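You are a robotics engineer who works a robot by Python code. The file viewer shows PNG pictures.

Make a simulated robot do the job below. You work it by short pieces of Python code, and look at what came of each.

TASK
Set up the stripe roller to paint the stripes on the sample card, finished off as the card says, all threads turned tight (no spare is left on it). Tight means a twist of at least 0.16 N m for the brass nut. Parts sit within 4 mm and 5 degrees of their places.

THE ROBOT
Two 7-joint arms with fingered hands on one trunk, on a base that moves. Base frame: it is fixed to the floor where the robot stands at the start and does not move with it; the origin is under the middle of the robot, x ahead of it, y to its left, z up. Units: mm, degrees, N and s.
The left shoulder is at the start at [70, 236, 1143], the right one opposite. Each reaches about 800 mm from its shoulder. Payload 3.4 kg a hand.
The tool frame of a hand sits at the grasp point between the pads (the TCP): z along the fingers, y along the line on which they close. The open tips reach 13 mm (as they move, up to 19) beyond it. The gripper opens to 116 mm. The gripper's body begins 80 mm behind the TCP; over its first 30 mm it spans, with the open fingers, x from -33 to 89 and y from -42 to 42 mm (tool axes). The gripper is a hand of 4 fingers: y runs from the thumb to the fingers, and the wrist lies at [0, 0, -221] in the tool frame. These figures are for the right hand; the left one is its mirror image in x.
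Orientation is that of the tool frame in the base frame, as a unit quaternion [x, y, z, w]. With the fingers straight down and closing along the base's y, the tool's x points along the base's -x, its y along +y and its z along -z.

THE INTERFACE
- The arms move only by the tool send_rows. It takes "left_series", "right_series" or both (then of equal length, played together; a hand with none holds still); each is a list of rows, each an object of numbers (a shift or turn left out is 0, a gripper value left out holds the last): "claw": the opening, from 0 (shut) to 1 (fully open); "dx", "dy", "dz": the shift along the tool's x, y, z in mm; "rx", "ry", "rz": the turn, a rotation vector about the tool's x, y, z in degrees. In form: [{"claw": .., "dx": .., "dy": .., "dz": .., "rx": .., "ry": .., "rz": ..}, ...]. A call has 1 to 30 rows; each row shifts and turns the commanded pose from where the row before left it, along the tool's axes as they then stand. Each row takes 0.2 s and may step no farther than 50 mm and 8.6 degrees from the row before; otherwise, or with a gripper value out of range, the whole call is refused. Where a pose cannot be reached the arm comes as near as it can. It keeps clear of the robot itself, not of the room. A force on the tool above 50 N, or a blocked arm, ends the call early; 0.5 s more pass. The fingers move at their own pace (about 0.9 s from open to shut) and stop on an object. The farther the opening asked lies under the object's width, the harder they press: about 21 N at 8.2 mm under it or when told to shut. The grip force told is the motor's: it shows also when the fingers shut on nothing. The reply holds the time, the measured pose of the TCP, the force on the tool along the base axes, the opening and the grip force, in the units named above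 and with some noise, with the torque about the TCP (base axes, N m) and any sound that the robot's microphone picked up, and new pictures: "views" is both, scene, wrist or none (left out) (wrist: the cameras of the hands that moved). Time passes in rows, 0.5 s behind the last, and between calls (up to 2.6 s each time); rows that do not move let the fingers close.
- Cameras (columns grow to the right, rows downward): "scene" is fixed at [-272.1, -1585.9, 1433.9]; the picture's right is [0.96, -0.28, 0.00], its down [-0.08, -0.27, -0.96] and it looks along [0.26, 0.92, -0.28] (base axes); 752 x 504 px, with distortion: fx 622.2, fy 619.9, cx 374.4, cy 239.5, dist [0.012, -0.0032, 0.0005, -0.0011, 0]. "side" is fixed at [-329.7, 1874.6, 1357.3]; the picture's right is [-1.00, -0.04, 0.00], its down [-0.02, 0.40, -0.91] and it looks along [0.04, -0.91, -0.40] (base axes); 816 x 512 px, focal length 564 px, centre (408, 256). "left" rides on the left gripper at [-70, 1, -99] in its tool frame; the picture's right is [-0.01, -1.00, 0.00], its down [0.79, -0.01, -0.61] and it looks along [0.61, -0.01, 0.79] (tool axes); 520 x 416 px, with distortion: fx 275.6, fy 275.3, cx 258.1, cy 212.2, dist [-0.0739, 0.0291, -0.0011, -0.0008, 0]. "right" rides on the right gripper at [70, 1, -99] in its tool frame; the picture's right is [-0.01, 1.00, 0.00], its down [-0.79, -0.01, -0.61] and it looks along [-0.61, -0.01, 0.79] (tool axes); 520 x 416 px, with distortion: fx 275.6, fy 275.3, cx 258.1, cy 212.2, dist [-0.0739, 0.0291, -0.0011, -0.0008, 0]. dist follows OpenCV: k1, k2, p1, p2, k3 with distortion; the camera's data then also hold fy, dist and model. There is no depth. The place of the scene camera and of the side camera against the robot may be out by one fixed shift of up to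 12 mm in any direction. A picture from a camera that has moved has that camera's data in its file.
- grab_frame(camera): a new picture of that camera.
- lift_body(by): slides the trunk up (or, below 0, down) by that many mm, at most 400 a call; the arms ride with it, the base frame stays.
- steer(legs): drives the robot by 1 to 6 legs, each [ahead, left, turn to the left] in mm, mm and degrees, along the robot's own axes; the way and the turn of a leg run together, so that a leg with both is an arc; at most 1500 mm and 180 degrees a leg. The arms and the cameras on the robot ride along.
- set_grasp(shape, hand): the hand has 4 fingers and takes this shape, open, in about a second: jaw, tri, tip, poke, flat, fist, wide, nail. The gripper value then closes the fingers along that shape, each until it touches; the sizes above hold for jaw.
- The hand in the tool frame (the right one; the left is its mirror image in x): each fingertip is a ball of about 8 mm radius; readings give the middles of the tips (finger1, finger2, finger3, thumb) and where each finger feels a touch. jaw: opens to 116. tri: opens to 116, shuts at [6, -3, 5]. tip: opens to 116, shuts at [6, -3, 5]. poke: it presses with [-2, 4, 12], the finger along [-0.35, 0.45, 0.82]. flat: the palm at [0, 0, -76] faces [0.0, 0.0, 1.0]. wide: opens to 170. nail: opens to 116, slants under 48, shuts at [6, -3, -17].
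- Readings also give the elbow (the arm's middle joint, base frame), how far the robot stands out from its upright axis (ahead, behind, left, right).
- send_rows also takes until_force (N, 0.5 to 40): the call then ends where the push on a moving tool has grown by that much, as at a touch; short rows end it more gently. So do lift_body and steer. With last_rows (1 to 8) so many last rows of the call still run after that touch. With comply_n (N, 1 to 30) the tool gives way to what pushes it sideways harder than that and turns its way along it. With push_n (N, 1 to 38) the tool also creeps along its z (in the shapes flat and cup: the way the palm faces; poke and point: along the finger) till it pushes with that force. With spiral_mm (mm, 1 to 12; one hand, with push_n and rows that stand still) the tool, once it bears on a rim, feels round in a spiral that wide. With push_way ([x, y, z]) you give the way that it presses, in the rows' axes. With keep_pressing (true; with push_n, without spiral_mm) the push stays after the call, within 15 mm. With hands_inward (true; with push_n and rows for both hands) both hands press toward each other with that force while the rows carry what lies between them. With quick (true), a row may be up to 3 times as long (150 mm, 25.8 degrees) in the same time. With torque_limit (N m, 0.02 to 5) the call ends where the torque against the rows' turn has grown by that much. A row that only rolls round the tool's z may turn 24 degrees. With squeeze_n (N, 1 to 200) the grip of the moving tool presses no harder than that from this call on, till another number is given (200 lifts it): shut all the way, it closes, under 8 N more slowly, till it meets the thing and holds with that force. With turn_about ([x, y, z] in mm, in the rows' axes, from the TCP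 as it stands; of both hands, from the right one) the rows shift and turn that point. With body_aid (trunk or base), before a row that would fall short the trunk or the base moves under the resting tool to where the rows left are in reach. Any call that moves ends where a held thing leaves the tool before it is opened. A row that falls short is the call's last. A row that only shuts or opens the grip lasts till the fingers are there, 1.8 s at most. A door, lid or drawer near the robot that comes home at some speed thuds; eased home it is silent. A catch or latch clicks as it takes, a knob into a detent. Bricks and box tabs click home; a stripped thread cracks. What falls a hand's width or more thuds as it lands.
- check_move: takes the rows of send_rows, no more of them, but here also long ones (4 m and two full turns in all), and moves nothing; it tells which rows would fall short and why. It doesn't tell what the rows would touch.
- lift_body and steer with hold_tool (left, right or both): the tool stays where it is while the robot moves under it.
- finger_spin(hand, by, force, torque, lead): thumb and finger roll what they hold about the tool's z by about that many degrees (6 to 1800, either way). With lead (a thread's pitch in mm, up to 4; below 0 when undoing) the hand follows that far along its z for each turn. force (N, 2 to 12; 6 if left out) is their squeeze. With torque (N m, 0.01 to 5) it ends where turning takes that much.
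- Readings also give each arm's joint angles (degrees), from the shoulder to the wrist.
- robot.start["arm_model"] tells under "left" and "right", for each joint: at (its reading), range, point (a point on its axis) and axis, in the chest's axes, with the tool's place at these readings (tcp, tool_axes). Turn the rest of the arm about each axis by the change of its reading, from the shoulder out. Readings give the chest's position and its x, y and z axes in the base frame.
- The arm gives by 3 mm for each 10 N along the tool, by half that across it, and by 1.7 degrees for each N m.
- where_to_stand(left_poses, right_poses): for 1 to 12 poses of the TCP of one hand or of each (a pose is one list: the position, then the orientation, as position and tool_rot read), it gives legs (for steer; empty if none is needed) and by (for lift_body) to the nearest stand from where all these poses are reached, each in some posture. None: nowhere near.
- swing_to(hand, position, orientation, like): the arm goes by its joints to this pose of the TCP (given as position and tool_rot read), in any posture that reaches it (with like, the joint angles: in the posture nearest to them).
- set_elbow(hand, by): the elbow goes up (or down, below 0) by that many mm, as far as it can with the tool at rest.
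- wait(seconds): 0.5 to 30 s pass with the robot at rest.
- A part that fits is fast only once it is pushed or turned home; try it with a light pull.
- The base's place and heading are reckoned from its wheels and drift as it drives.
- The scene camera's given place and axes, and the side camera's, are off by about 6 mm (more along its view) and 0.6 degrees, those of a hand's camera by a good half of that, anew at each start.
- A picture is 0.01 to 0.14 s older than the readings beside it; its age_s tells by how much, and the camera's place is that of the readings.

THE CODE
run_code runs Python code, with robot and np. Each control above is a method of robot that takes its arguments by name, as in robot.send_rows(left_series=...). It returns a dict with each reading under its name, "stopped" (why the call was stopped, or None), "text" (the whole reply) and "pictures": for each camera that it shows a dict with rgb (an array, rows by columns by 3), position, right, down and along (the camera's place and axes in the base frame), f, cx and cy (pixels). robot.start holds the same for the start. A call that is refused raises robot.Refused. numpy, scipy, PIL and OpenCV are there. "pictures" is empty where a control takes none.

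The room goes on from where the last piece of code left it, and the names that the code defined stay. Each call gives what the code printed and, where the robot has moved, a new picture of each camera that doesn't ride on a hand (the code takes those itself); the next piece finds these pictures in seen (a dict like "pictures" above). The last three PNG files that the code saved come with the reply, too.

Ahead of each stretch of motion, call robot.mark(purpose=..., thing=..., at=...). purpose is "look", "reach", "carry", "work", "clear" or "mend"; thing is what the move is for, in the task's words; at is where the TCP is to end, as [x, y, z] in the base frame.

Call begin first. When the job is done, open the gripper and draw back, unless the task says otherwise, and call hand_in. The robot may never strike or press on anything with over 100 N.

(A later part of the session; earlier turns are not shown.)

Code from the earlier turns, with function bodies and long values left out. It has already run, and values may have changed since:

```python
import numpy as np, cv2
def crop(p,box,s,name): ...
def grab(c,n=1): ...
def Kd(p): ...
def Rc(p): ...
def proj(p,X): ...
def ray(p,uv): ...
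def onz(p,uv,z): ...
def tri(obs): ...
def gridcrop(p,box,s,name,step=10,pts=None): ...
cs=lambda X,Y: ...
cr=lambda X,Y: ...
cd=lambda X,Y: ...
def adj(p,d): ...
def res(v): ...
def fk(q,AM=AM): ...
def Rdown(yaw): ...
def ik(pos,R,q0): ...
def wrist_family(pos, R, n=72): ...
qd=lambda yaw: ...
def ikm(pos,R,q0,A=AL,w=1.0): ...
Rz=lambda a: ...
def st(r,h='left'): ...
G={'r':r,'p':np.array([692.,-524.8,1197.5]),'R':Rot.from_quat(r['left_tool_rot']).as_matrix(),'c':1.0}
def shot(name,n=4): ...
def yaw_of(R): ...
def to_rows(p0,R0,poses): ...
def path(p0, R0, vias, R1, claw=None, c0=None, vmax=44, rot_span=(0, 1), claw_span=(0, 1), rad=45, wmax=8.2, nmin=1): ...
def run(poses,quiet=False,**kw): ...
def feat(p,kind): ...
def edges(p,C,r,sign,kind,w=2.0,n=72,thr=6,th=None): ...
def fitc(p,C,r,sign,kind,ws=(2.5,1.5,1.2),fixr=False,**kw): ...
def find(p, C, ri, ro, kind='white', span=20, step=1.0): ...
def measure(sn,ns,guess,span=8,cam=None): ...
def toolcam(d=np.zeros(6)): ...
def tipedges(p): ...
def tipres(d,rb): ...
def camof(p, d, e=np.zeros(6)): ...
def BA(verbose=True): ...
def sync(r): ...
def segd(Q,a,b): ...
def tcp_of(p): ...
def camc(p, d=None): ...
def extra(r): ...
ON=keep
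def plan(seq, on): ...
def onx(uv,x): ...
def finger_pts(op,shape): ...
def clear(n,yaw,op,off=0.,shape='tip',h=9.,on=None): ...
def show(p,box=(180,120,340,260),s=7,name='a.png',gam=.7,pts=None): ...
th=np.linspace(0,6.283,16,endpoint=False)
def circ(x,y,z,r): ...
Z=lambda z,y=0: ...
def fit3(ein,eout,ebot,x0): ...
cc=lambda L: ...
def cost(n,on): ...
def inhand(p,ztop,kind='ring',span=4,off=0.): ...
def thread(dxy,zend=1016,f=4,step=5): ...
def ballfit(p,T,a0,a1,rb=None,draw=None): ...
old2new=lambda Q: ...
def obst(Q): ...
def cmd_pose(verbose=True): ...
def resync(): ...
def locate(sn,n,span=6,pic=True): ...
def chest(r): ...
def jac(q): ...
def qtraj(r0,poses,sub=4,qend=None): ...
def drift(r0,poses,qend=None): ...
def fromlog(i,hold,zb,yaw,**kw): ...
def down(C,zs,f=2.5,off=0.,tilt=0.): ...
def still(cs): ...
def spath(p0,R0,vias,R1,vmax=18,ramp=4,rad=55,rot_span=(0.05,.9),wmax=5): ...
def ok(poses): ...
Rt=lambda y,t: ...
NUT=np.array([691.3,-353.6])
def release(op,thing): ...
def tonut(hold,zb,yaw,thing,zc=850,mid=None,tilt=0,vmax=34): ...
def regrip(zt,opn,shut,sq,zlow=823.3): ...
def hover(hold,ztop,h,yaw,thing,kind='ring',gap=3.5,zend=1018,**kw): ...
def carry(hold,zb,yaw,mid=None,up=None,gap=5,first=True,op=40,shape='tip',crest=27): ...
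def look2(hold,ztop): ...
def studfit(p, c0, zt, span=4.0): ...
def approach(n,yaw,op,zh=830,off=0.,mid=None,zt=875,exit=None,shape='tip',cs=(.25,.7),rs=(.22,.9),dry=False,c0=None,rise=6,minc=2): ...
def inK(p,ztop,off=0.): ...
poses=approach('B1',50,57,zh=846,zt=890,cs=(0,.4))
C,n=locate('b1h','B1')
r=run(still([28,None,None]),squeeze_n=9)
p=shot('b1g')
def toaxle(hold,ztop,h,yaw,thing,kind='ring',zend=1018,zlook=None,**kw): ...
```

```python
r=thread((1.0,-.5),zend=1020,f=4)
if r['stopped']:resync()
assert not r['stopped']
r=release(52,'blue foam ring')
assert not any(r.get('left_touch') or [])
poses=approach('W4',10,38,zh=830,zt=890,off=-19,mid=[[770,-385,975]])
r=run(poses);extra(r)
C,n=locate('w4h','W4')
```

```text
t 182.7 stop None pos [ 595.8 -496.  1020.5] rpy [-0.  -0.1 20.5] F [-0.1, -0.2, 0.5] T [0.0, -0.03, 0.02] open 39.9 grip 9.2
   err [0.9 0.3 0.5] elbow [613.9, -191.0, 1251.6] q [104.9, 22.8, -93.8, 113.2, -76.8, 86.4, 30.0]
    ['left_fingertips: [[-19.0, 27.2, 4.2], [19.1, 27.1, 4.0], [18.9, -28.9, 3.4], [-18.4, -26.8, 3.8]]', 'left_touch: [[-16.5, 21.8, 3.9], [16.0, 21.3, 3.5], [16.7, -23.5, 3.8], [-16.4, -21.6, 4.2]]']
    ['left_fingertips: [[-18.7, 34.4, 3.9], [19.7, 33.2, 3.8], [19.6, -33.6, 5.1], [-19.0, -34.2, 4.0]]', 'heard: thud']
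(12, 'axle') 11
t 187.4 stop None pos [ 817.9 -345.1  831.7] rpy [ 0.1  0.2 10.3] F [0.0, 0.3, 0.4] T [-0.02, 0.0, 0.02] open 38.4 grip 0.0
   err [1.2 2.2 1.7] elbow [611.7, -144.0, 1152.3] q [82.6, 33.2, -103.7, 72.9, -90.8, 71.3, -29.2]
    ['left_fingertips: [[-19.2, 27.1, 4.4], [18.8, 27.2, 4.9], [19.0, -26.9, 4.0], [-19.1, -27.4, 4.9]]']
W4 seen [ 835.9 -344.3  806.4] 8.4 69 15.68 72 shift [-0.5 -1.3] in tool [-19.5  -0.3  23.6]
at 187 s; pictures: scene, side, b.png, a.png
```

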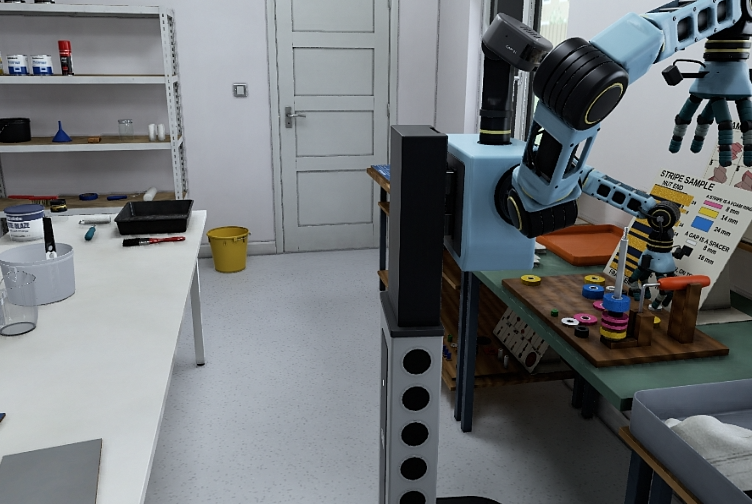

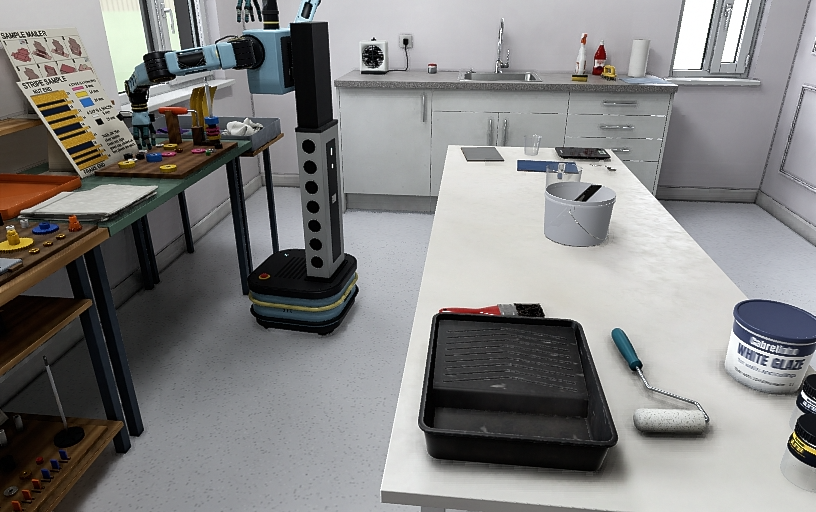

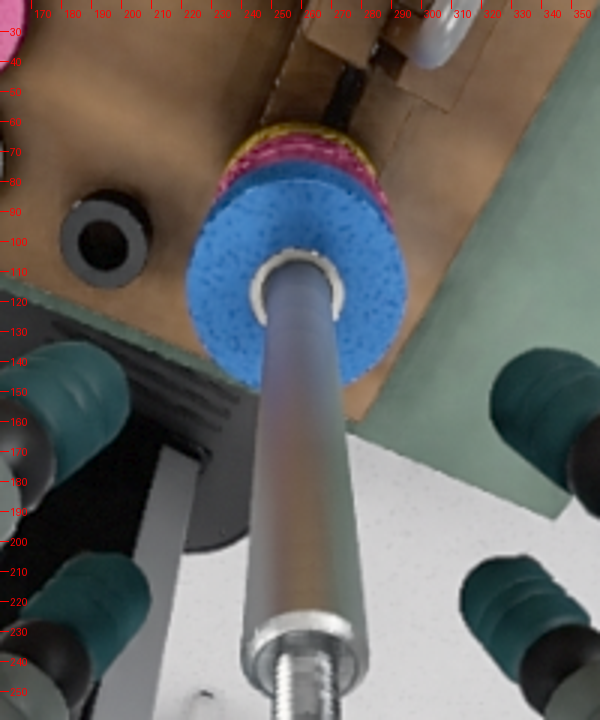

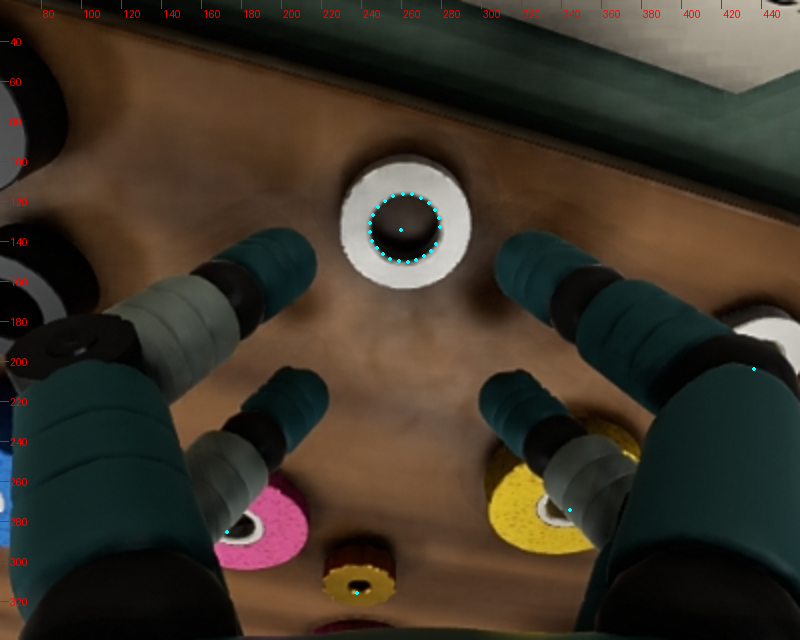

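```python
r=down(C,(823,819,816,814,812.5,811,809.5,808),f=3,off=-19,tilt=1);extra(r)
p=shot('w4d');h=inhand(p,5.5,'W',off=-19);print(h)
show(p,(160,60,360,260),4,'b.png')
assert abs(h[0][0]+19)<1.6
r=run(still([None]*3+[22]*4),squeeze_n=5,push_n=4);extra(r);resync()
p=shot('w4g');show(p,(160,60,360,260),4,'a.png')
for z_ in (4,5,6):print(inhand(p,z_,'W',off=-19))
```

```text
t 189.4 stop stopped in row 7 (left hand): the force on the tool changed by as much as was asked; the commanded pose now lies on the row's line, as far along as the tool got pos [ 818.3 -345.8  813.4] rpy [-0.2  0.8 10.3] F [-0.5, -0.1, 2.0] T [0.03, -0.06, -0.01] open 38.4 grip 0.1
   err [1.  1.6 5.4] elbow [611.0, -149.7, 1143.1] q [80.5, 31.6, -103.8, 69.6, -90.6, 69.9, -30.7]
cmd [ 817.6  -346.73  813.38] [ 0.05  0.93 10.07] rms 0.1 was [ 817.3 -347.4  808. ]
    ['left_fingertips: [[-19.2, 27.1, 4.4], [18.8, 27.2, 4.9], [19.0, -26.9, 4.0], [-19.2, -26.4, 4.3]]', 'left_touch: [[-22.0, 30.1, 14.4], -, -, [-23.0, -28.6, 14.2]]']
[[-19.2, 0.68, 5.5, 8.29, 72], [-19.0, 0.66, 5.5, 15.53, 71]]
t 191.4 stop None pos [ 818.1 -344.9  813.9] rpy [-0.2  0.8 10.3] F [0.7, 0.3, 2.6] T [0.05, -0.07, 0.03] open 25.1 grip 5.0
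   err [0.5 1.8 0.5] elbow [609.6, -149.5, 1143.0] q [80.4, 31.7, -103.8, 69.5, -90.6, 69.9, -30.8]
    ['left_fingertips: [[-19.0, 23.0, 4.3], [19.2, 11.4, 1.8], [18.6, -14.3, 1.9], [-19.1, -20.4, 4.0]]', 'left_touch: [[-19.0, 18.1, 8.0], -, -, [-17.8, -15.4, 7.6]]']
cmd [ 817.73 -345.98  812.63] [ 0.11  0.94 10.08] rms 0.11 was [ 817.6 -346.7  813.4]
[[-19.22, 0.92, 4.0, 8.18, 72], [-19.01, 0.92, 4.0, 15.38, 59]]
[[-18.74, 0.9, 5.01, 8.26, 72], [-18.53, 0.91, 5.01, 15.53, 59]]
[[-18.25, 0.89, 6.01, 8.34, 72], [-18.04, 0.9, 6.02, 15.68, 58]]
at 191 s; pictures: scene, side, b.png, a.png
```

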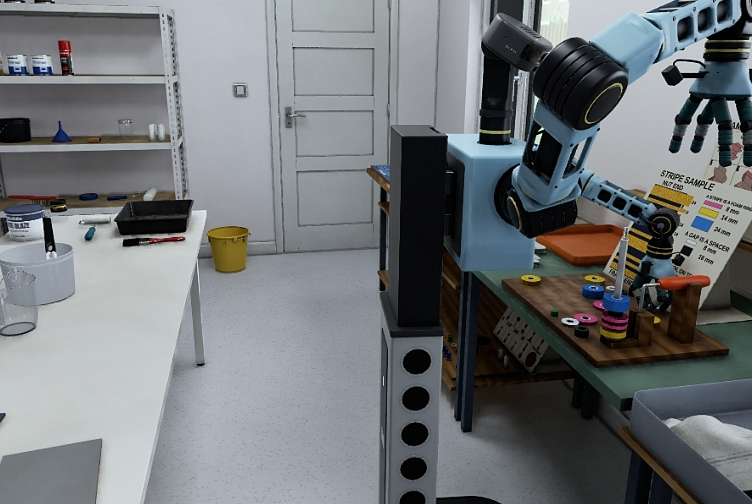

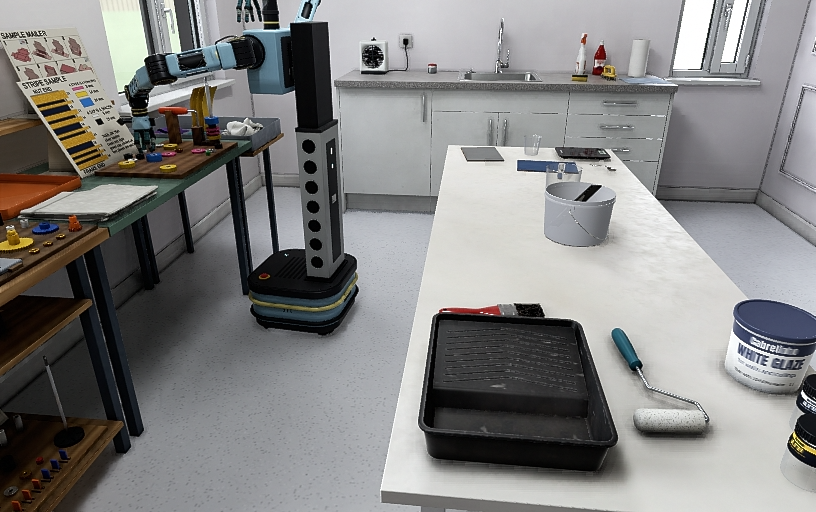

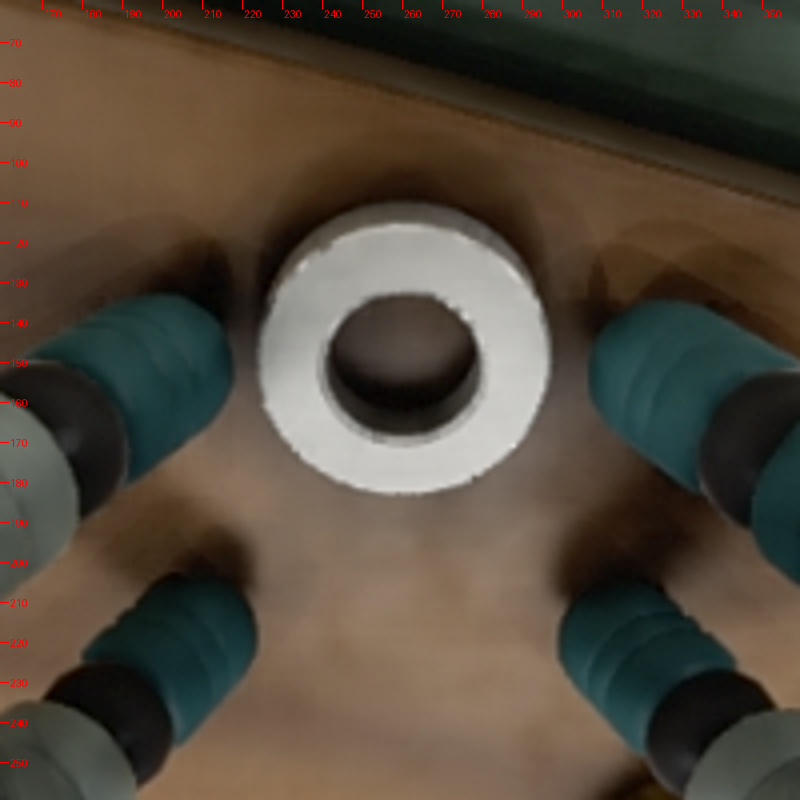

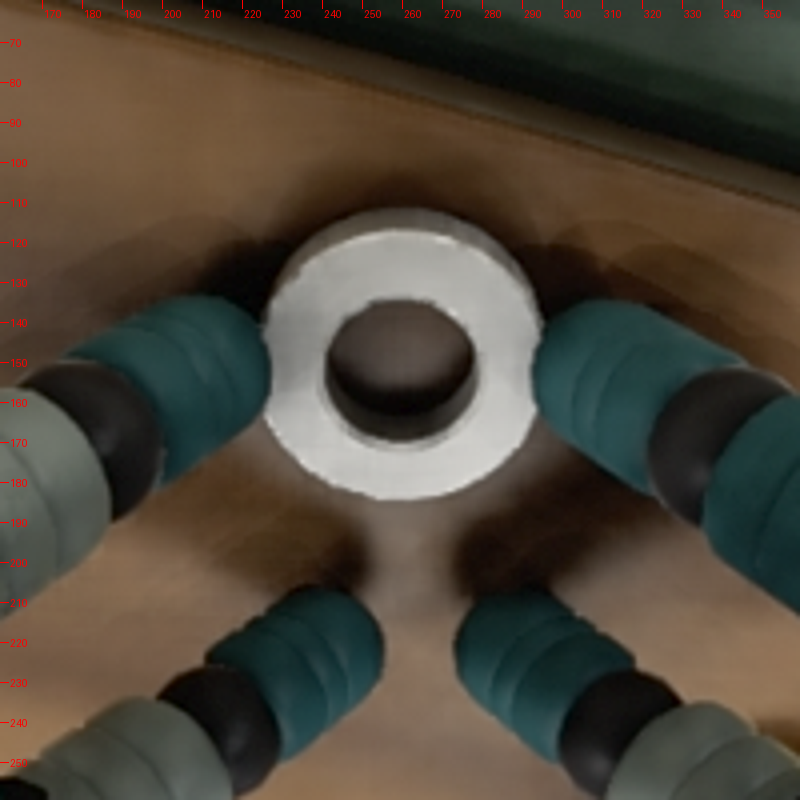

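```python
poses,T,zt=tonut((-18.4,.5),13.8,10,'white spacer',zc=839,tilt=1,vmax=30)
print([q.round().tolist() for q,_,_ in poses],zt)
r=run(poses);extra(r)
if r['stopped']:resync()
p=shot('w4n');show(p,(160,60,360,260),4,'a.png',pts=proj(camc(p),np.c_[NUT[0]+4.9*np.cos(th),NUT[1]+4.9*np.sin(th),813.7+0*th]))
for z_ in (5,6,7):print(z_,inhand(p,z_,'W',off=-18.4))
```

```text
[[818.0, -346.0, 817.0], [818.0, -346.0, 824.0], [815.0, -346.0, 833.0], [794.0, -348.0, 839.0], [769.0, -350.0, 839.0], [743.0, -352.0, 839.0], [718.0, -354.0, 839.0], [693.0, -356.0, 839.0], [677.0, -357.0, 837.0], [674.0, -357.0, 833.0]] 827.8190224716043
t 193.9 stop None pos [ 674.  -357.5  833.1] rpy [-0.2  0.8 10.3] F [0.5, 0.7, 0.6] T [-0.04, -0.06, 0.03] open 25.0 grip 3.0
   err [ 0.5 -0.3  0.3] elbow [586.3, -83.4, 1161.3] q [83.2, 46.5, -106.9, 111.1, -102.0, 71.5, -2.6]
    ['left_fingertips: [[-19.3, 22.7, 4.5], [19.2, 12.6, 2.4], [19.0, -16.4, 3.1], [-19.6, -21.4, 5.2]]', 'left_touch: [[-17.3, 17.7, 5.6], -, -, [-17.2, -14.9, 6.9]]']
5 [[-19.07, 0.76, 4.99, 8.24, 68], [-18.84, 0.77, 4.99, 15.43, 54]]
6 [[-18.59, 0.74, 6.0, 8.32, 68], [-18.36, 0.76, 6.0, 15.58, 54]]
7 [[-18.11, 0.73, 7.01, 8.4, 68], [-17.87, 0.75, 7.01, 15.72, 54]]
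at 194 s; pictures: scene, side, a.png
```

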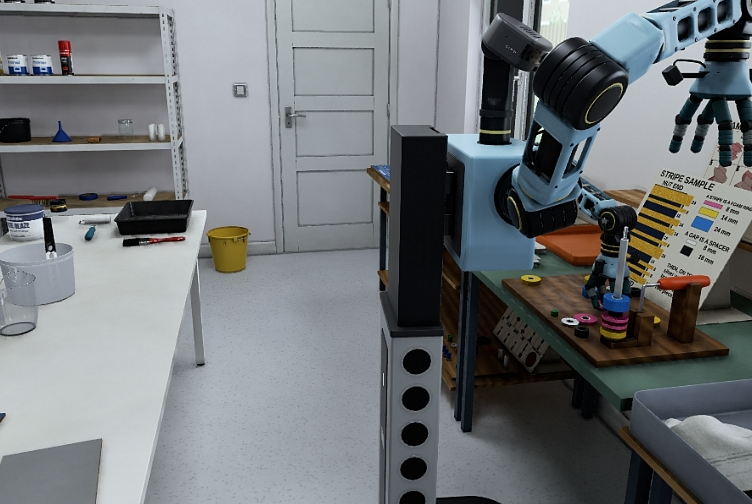

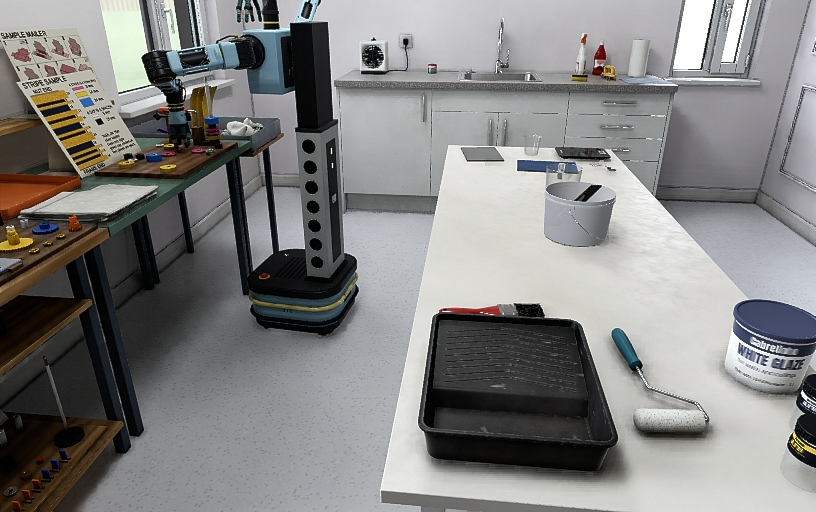

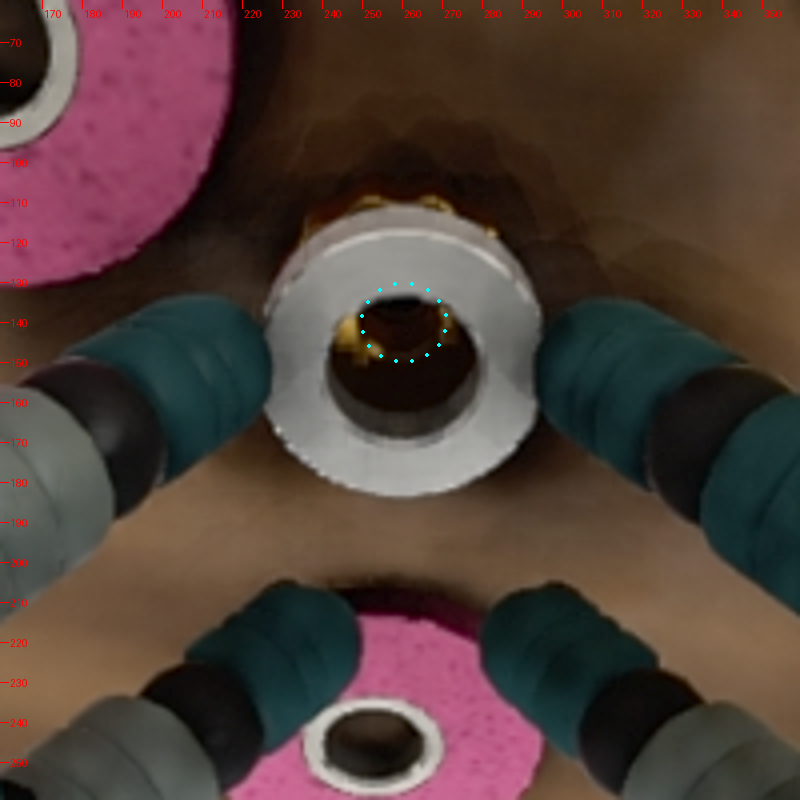

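```python
r=regrip(828.3,35,20,7,823.2)
p=shot('w4r');show(p,(160,60,360,260),4,'a.png')
for z_ in (0,1,2):print(z_,inhand(p,z_,'W',off=-18.6))
ON.discard('W4')
for n in ('P3','P1'):
    print(n,[(y,*clear(n,y,55)[0],clear(n,y,55)[1][0]) for y in range(-60,121,10)])
```

```text
t 195.6 stop stopped in row 4 (left hand): the force on the tool changed by as much as was asked; the commanded pose now lies on the row's line, as far along as the tool got pos [ 673.7 -357.   828.1] rpy [-0.1  0.9 10.3] F [0.1, -0.1, 0.7] T [0.05, -0.03, 0.01] open 25.1 grip 2.5
cmd [ 673.35 -357.09  827.99] [-0.06  0.99  9.98] rms 0.1 was [ 673.5 -357.2  826.8]
t 198.4 stop None pos [ 673.6 -356.1  823.4] rpy [-0.1  0.9 10.3] F [0.3, 0.2, 0.5] T [-0.01, 0.02, 0.01] open 22.9 grip 6.6
   err [0.3 1.  0.2] elbow [582.3, -85.8, 1152.7] q [82.1, 46.1, -107.3, 110.1, -102.9, 70.5, -2.8]
    ['left_fingertips: [[-19.3, 21.5, 4.8], [19.3, 10.3, 2.0], [18.9, -8.4, 1.3], [-19.6, -21.4, 5.2]]', 'left_touch: [[-17.2, 16.6, 4.4], -, -, [-17.2, -14.6, 5.2]]']
0 [[-18.08, 0.26, 0.01, 8.26, 66], [-17.8, 0.17, 0.01, 15.41, 59]]
1 [[-17.56, 0.24, 1.02, 8.34, 66], [-17.28, 0.16, 1.02, 15.57, 59]]
2 [[-17.05, 0.22, 2.03, 8.42, 66], [-16.77, 0.13, 2.03, 15.72, 59]]
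P3 [(-60, -7.3, 'nut', 95.1), (-50, -9.5, 'nut', 100.8), (-40, -7.2, 'nut', 107.5), (-30, -1.8, 'nut', 107.3), (-20, 1.1, 'nut', 109.5), (-10, -4.9, 'nut', 109.6), (0, -9.0, 'nut', 107.3), (10, -8.9, 'nut', 107.5), (20, -4.8, 'nut', 110.1), (30, 1.4, 'nut', 114.9), (40, 8.1, 'nut', 117.7), (50, 15.1, 'nut', 119.7), (60, 22.1, 'nut', 124.0), (70, 25.4, 'nut', 124.8), (80, 18.4, 'nut', 126.7), (90, 11.4, 'nut', 127.1), (100, 4.5, 'nut', 125.0), (110, -1.9, 'nut', 121.7), (120, -7.3, 'nut', 115.0)]
P1 [(-60, -8.0, 'washer', 37.2), (-50, -8.0, 'washer', 41.6), (-40, -8.0, 'washer', 36.5), (-30, -8.0, 'washer', 34.1), (-20, -3.2, 'washer', 34.7), (-10, 3.7, 'washer', 38.3), (0, 10.6, 'washer', 35.9), (10, 15.8, 'washer', 33.9), (20, 9.1, 'washer', 35.1), (30, 2.3, 'washer', 39.2), (40, -4.7, 'washer', 45.6), (50, -8.0, 'washer', 48.6), (60, -8.0, 'washer', 50.8), (70, -8.0, 'washer', 50.8), (80, -8.0, 'washer', 50.8), (90, -8.0, 'washer', 50.8), (100, -7.1, 'washer', 50.8), (110, -8.0, 'washer', 50.8), (120, -8.0, 'washer', 48.9)]
at 198 s; pictures: scene, side, a.png
```

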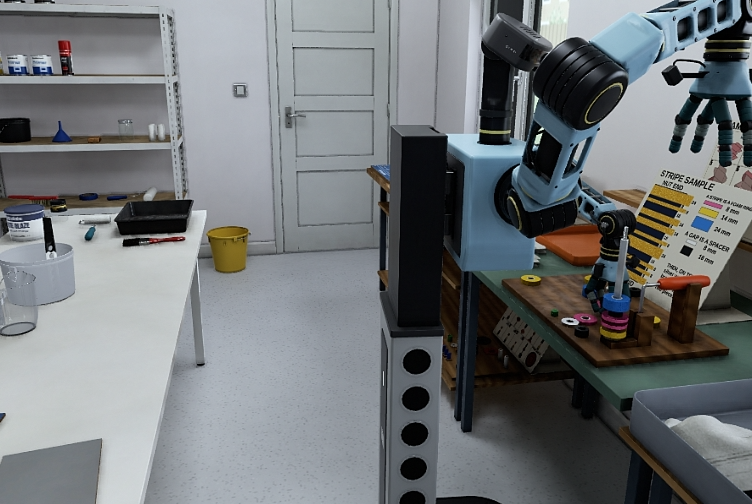

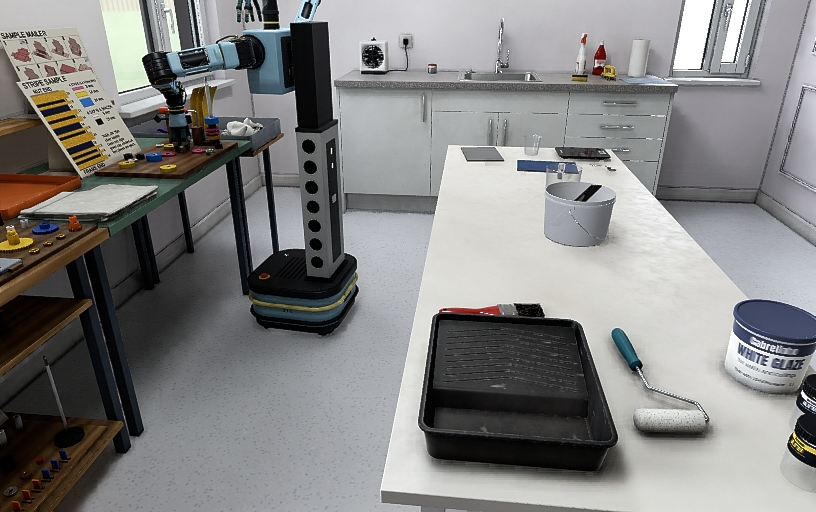

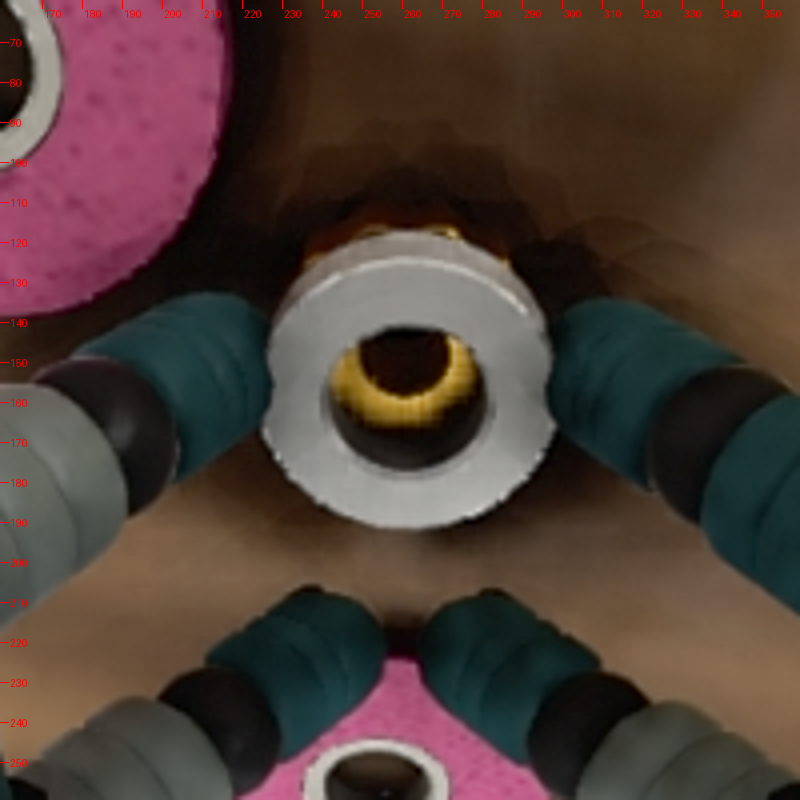

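```python
def toaxle(hold,ztop,h,yaw,thing,kind='ring',zend=1018,zlook=None,**kw):
    poses,T=carry(hold,ztop+h,yaw,gap=6,**kw)
    robot.mark(purpose='carry',thing=thing,at=[*map(float,T),zend])
    r=run(poses);extra(r)
    if r['stopped']:resync();return None
    p=shot('hov',2);show(p,(160,40,360,280),3,'b.png')
    hh=inK(p,ztop,hold[0]) if kind=='K' else inhand(p,ztop,kind,off=hold[0])[0];print('held',hh)
    dxy=np.array(hold)-hh[:2]
    assert np.linalg.norm(dxy)<3.5
    zl=zlook or max(1054+ztop+h,1077.5+ztop-8)
    r=thread(dxy,zend=zl,f=3)
    if r['stopped']:resync()
    p,zt=look2(hh[:2],ztop);zt+=.7*(r['left_position'][2]-G['p'][2]);s=studfit(p,hh[:2],zt)
    hh=inK(p,ztop,hold[0]) if kind=='K' else inhand(p,ztop,kind,off=hold[0])[0]
    d=s[0][:2]-hh[:2];print('held',hh,'stud',s,'correct',d.round(2));return d
d=toaxle((-17.4,.2),1.2,8,10,'white spacer',kind='W',op=24)
```

```text
(18, 'axle') 12 [[618.0, -440.0, 1113.0], [594.0, -476.0, 1113.0], [581.0, -497.0, 1102.0], [579.0, -499.0, 1093.0]]
t 202.3 stop None pos [ 579.  -498.  1091.3] rpy [0.  0.1 9.9] F [0.4, 0.4, -0.3] T [0.0, 0.01, 0.03] open 21.6 grip 7.1
   err [-0.1  0.8 -1.4] elbow [611.9, -195.1, 1282.0] q [110.0, 21.6, -85.7, 111.1, -68.3, 93.9, 20.9]
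    ['left_fingertips: [[-18.7, 21.4, 4.9], [19.3, 10.3, 2.0], [18.9, -8.4, 1.3], [-19.5, -20.8, 4.6]]', 'left_touch: [[-16.6, 16.5, 4.2], -, -, [-17.2, -14.9, 4.5]]']
held [-16.71, 0.16, 1.2, 8.32, 61]
t 203.8 stop None pos [ 579.2 -498.1 1071.3] rpy [0.  0.1 9.9] F [0.5, 0.4, 0.1] T [0.03, 0.0, 0.01] open 22.6 grip 6.7
   err [-0.6  0.6  0.6] elbow [612.8, -195.6, 1273.2] q [108.1, 21.9, -87.6, 112.5, -70.9, 91.8, 21.3]
    ['left_fingertips: [[-18.7, 21.4, 4.9], [18.7, 9.8, 1.5], [19.4, -8.4, 0.9], [-19.5, -20.8, 4.6]]', 'left_touch: [[-17.2, 15.1, 5.6], -, -, [-17.4, -15.3, 5.2]]']
pred [[262. 171.]] zt -6.7999999999999545
held [-15.99, 0.13, 1.2, 9.08, 68] stud (array([-15.91,  -0.24,  -6.38]), 170, np.float64(23.8)) correct [ 0.08 -0.37]
at 204 s; pictures: scene, side, b.png, a.png
```

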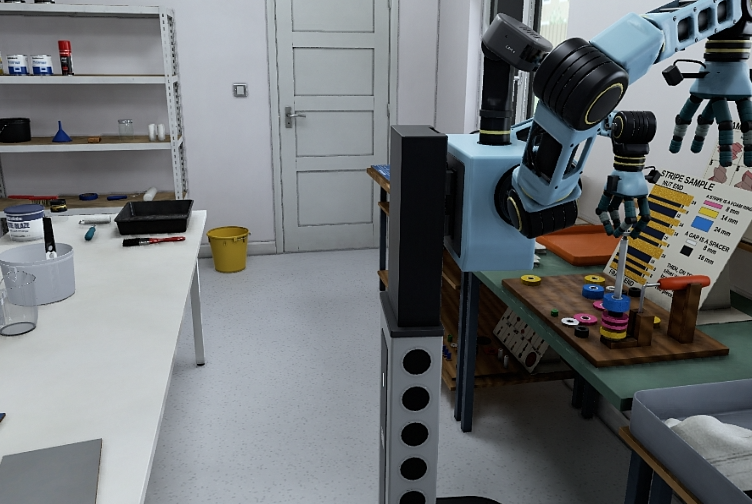

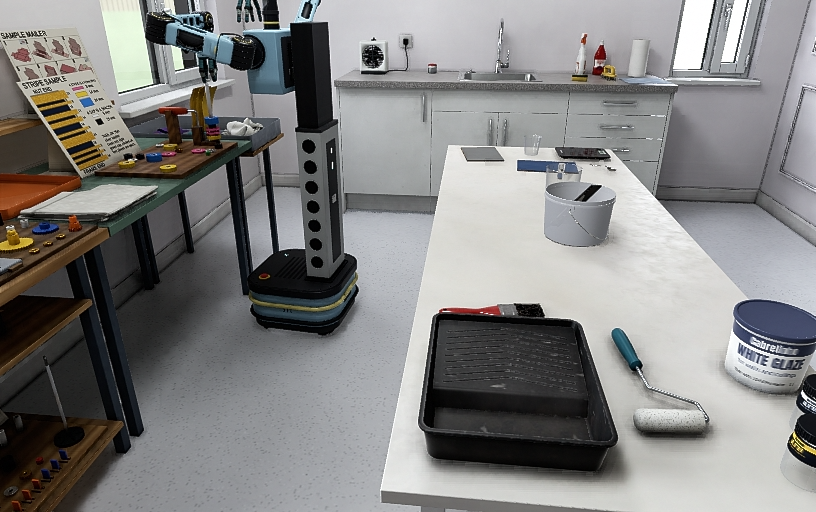

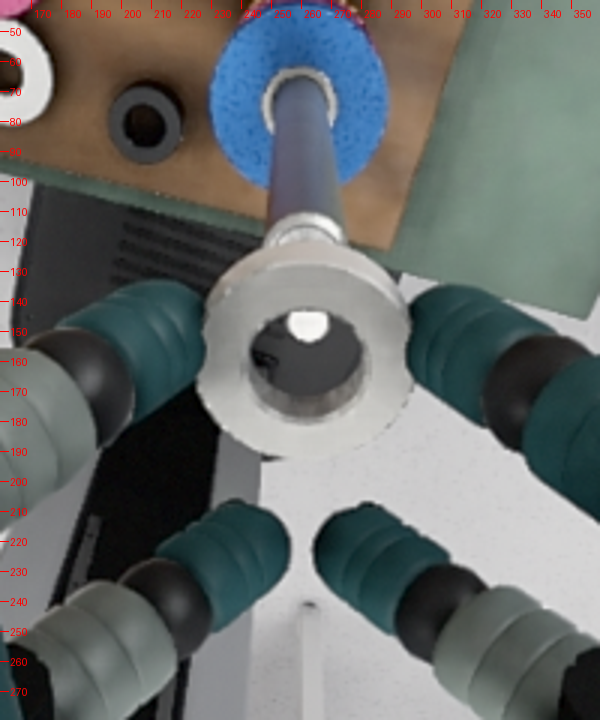

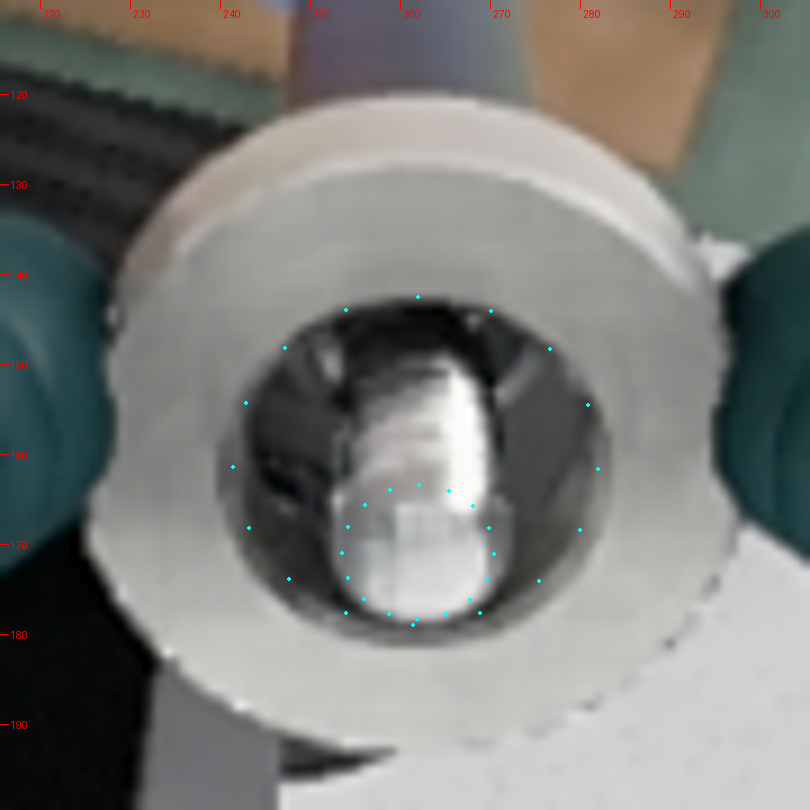

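```python
r=thread((.3,-.3),zend=1020,f=3)
if r['stopped']:resync()
assert not r['stopped']
p=shot('h4',2);show(p,(160,60,360,300),3,'c.png')
poses=approach('P1',10,55,zh=830,zt=880,dry=True,c0=46,cs=(0,.4),mid=[[665,-410,960]])
```

```text
t 206.5 stop None pos [ 580.3 -497.8 1019.8] rpy [0.1 0.1 9.9] F [0.5, -0.2, 0.0] T [0.0, 0.0, -0.01] open 22.6 grip 6.6
   err [ 0.8  1.2 -0.2] elbow [616.8, -192.3, 1250.4] q [103.7, 21.8, -92.4, 115.1, -77.4, 87.1, 22.6]
    ['left_fingertips: [[-18.7, 21.4, 4.9], [18.7, 9.8, 1.5], [19.4, -8.4, 0.9], [-19.5, -20.8, 4.6]]', 'left_touch: [[-17.0, 16.5, 5.7], -, -, [-17.5, -15.0, 4.9]]']
[(11, 'axle'), (14, 'axle'), (32, 'axle'), (29, 'handle'), (31, 'handle'), (40, 'axle'), (45, 'axle'), (53, 'axle'), (50, 'post1'), (48, 'post1')] 10
[[596.0, -496.0, 1021.0], [632.0, -490.0, 1023.0], [671.0, -477.0, 1020.0], [676.0, -447.0, 995.0], [666.0, -419.0, 966.0], [650.0, -396.0, 936.0], [631.0, -378.0, 904.0], [618.0, -367.0, 866.0], [615.0, -364.0, 840.0], [615.0, -364.0, 830.0]]
at 207 s; pictures: scene, side, c.png
```

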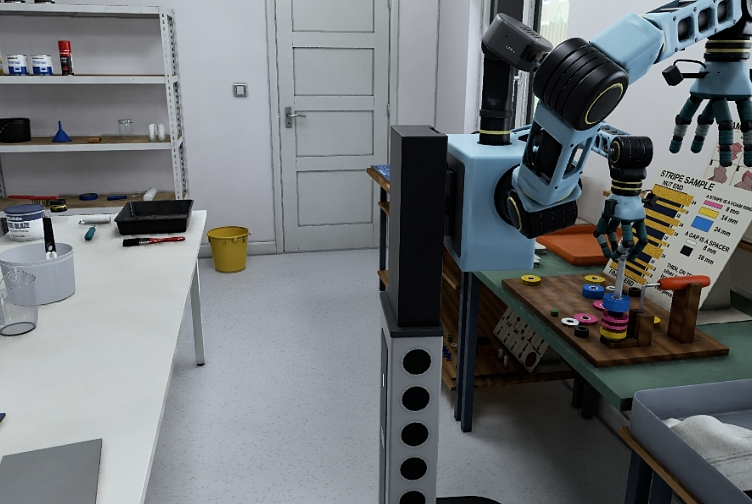

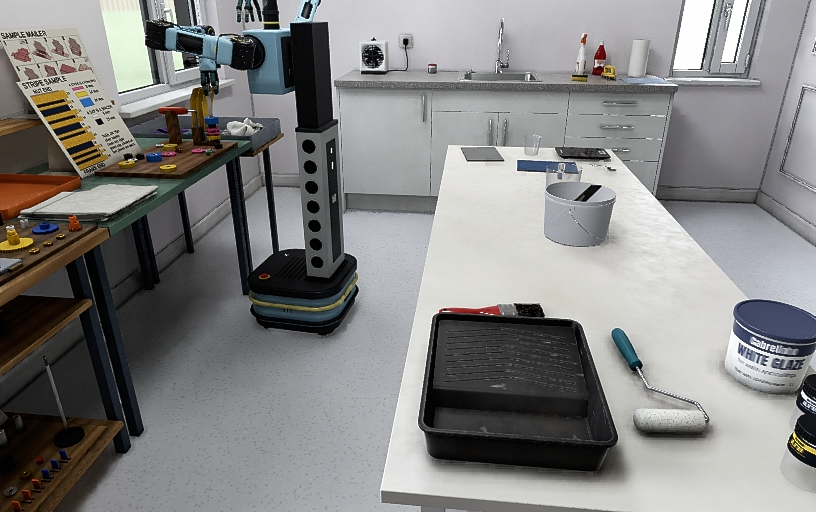

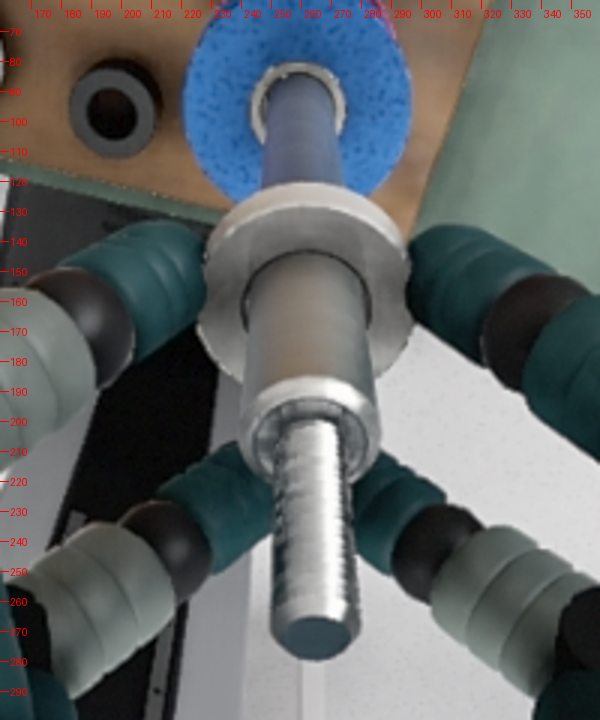

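```python
SEQH=[14,8,8,8,8,18,24,8,8,18,14,8,14,18,8,8,24];NON=[8]
_ob0=obst
def obst(Q):
    o=_ob0(Q);top=828+sum(SEQH[:NON[0]])
    dr=np.linalg.norm(Q[:,:2]-[596,-495],axis=1)-27.5;dz=Q[:,2]-top
    o['pile']=np.where((dr>0)&(dz>0),np.hypot(dr,dz),np.maximum(dr,dz));return o
r=release(46,'white spacer')
assert not any(r.get('left_touch') or [])
poses=approach('P1',10,55,zh=830,zt=880,cs=(0,.4),mid=[[665,-410,960]])
r=run(poses);extra(r)
C,n=locate('p1h','P1')
```

```text
['left_fingertips: [[-18.9, 30.7, 4.7], [19.7, 29.7, 5.0], [18.7, -29.9, 5.4], [-19.4, -30.4, 5.3]]']
(9, 'axle') 10
t 211.1 stop None pos [ 615.9 -361.2  832.9] rpy [0.  0.1 9.9] F [-0.3, 0.0, 0.1] T [0.01, 0.01, 0.0] open 54.4 grip 0.1
   err [0.5 2.8 2.9] elbow [583.0, -79.9, 1164.0] q [84.9, 47.6, -112.3, 123.0, -107.9, 70.4, 9.2]
    ['left_fingertips: [[-18.8, 37.0, 5.0], [18.3, 34.7, 5.4], [18.9, -35.5, 5.6], [-18.9, -34.7, 5.1]]']
P1 seen [ 615.9 -366.1  805.7] 8.44 66 11.41 72 shift [-0.5 -3.1] in tool [-0.2 -2.2 24.3]
at 211 s; pictures: scene, side, b.png, a.png
```

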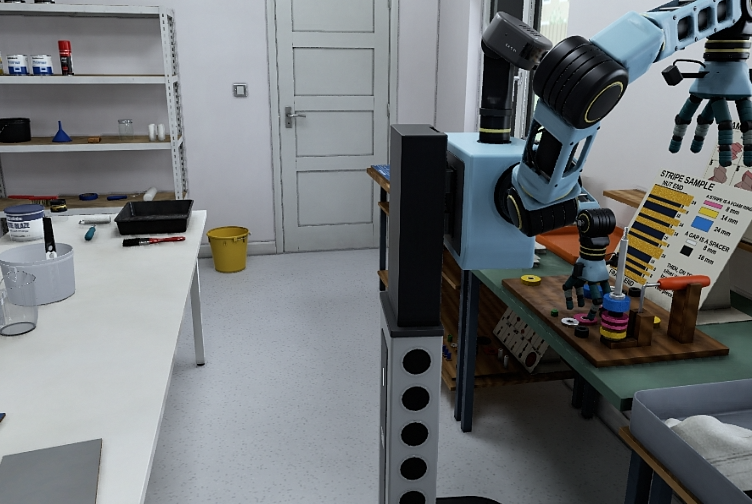

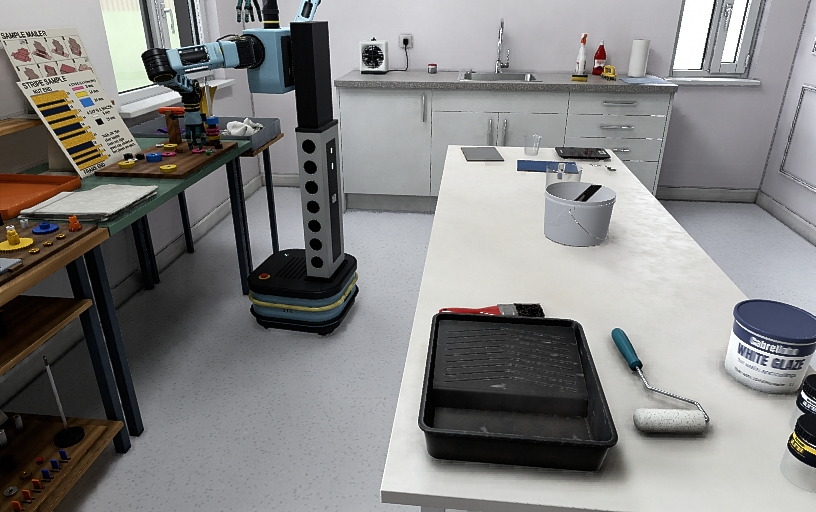

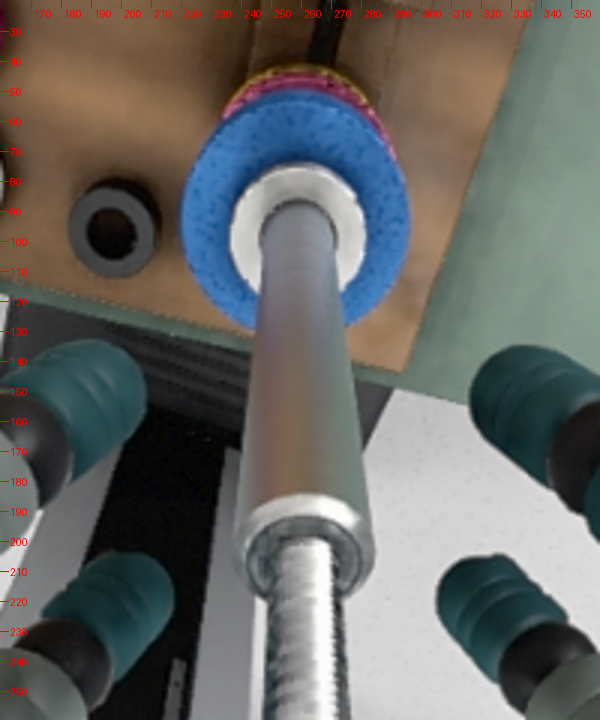

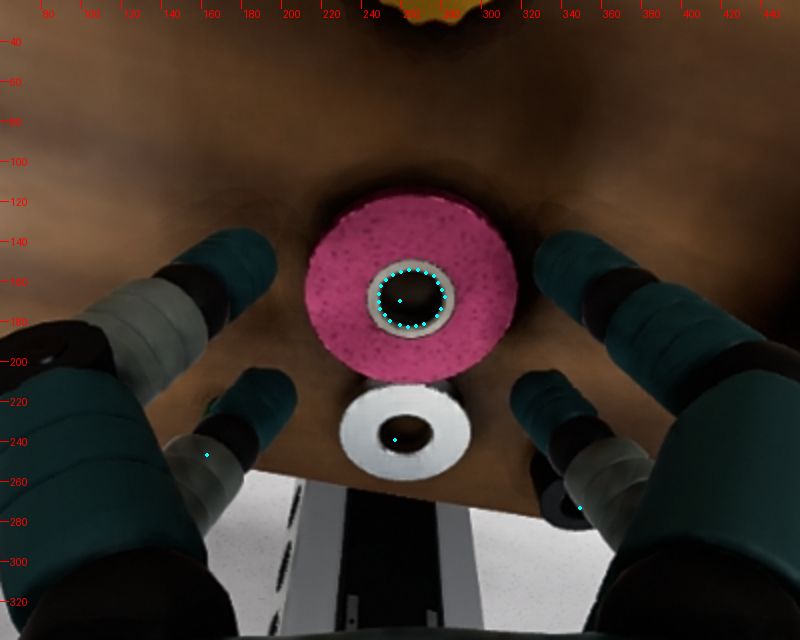

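```python
C[1]+=1.3
r=down(C,(824,820,816.5,814,812.5,811,809.5,808),f=2.5);extra(r)
assert G['p'][2]<815.5
p=shot('p1d');print(inhand(p,5.7,'ring'))
r=run(still([None]*2+[28]*4),squeeze_n=4,push_n=3);extra(r);resync()
p=shot('p1g');show(p,(160,80,360,280),4,'a.png')
for z_ in (5,6):print(inhand(p,z_,'ring'))
on=[m for m in ON if m!='P1']
print([(y,*clear('nut',y,50,h=18.5,on=on)[0]) for y in range(-30,100,10)])
```

```text
t 213.1 stop stopped in row 7 (left hand): the force on the tool changed by as much as was asked; the commanded pose now lies on the row's line, as far along as the tool got pos [ 615.7 -364.6  814. ] rpy [ 0.   0.1 10. ] F [1.5, 0.7, 1.5] T [-0.07, 0.0, -0.02] open 54.6 grip 0.0
   err [-0.2  0.   6. ] elbow [585.5, -84.5, 1153.3] q [82.5, 45.9, -113.1, 120.6, -110.1, 68.7, 9.6]
cmd [ 616.09 -364.64  813.09] [ 0.01 -0.07 10.  ] rms 0.08 was [ 615.9 -364.6  808. ]
    ['left_fingertips: [[-18.8, 37.0, 5.0], [18.3, 34.7, 5.4], [18.9, -35.5, 5.6], [-18.9, -34.7, 5.1]]', 'left_touch: [-, -, -, [-17.6, -39.9, 13.8]]']
[[-0.29, 1.3, 5.7, 11.27, 71]]
t 214.8 stop None pos [ 615.7 -364.1  814. ] rpy [ 0.   0.1 10. ] F [1.1, 0.8, 2.0] T [0.0, 0.02, 0.05] open 41.5 grip 3.3
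   err [-0.4  0.5  0.9] elbow [585.5, -84.5, 1153.3] q [82.5, 46.0, -113.1, 120.6, -110.0, 68.7, 9.5]
    ['left_fingertips: [[-19.6, 28.2, 4.2], [19.4, 28.0, 3.3], [18.8, -28.5, 4.4], [-19.2, -27.8, 4.2]]', 'left_touch: [[-16.2, 24.9, 6.9], [15.1, 23.3, 6.2], [14.7, -25.1, 7.1], [-14.4, -23.5, 4.8]]']
cmd [ 615.4  -364.03  812.05] [ 0.05 -0.04 10.  ] rms 0.09 was [ 616.1 -364.6  813.1]
[[-1.17, -0.34, 5.0, 11.23, 72]]
[[-0.53, -0.36, 6.0, 11.34, 72]]
[(-30, 1.5, 'P3'), (-20, 1.5, 'P3'), (-10, 1.5, 'P3'), (0, 1.5, 'P3'), (10, 1.5, 'P3'), (20, 1.5, 'P3'), (30, 1.5, 'P3'), (40, 2.1, 'P3'), (50, 5.5, 'P3'), (60, 10.7, 'P3'), (70, 13.4, 'P3'), (80, 7.9, 'P3'), (90, 3.4, 'P3')]
at 215 s; pictures: scene, side, a.png
```

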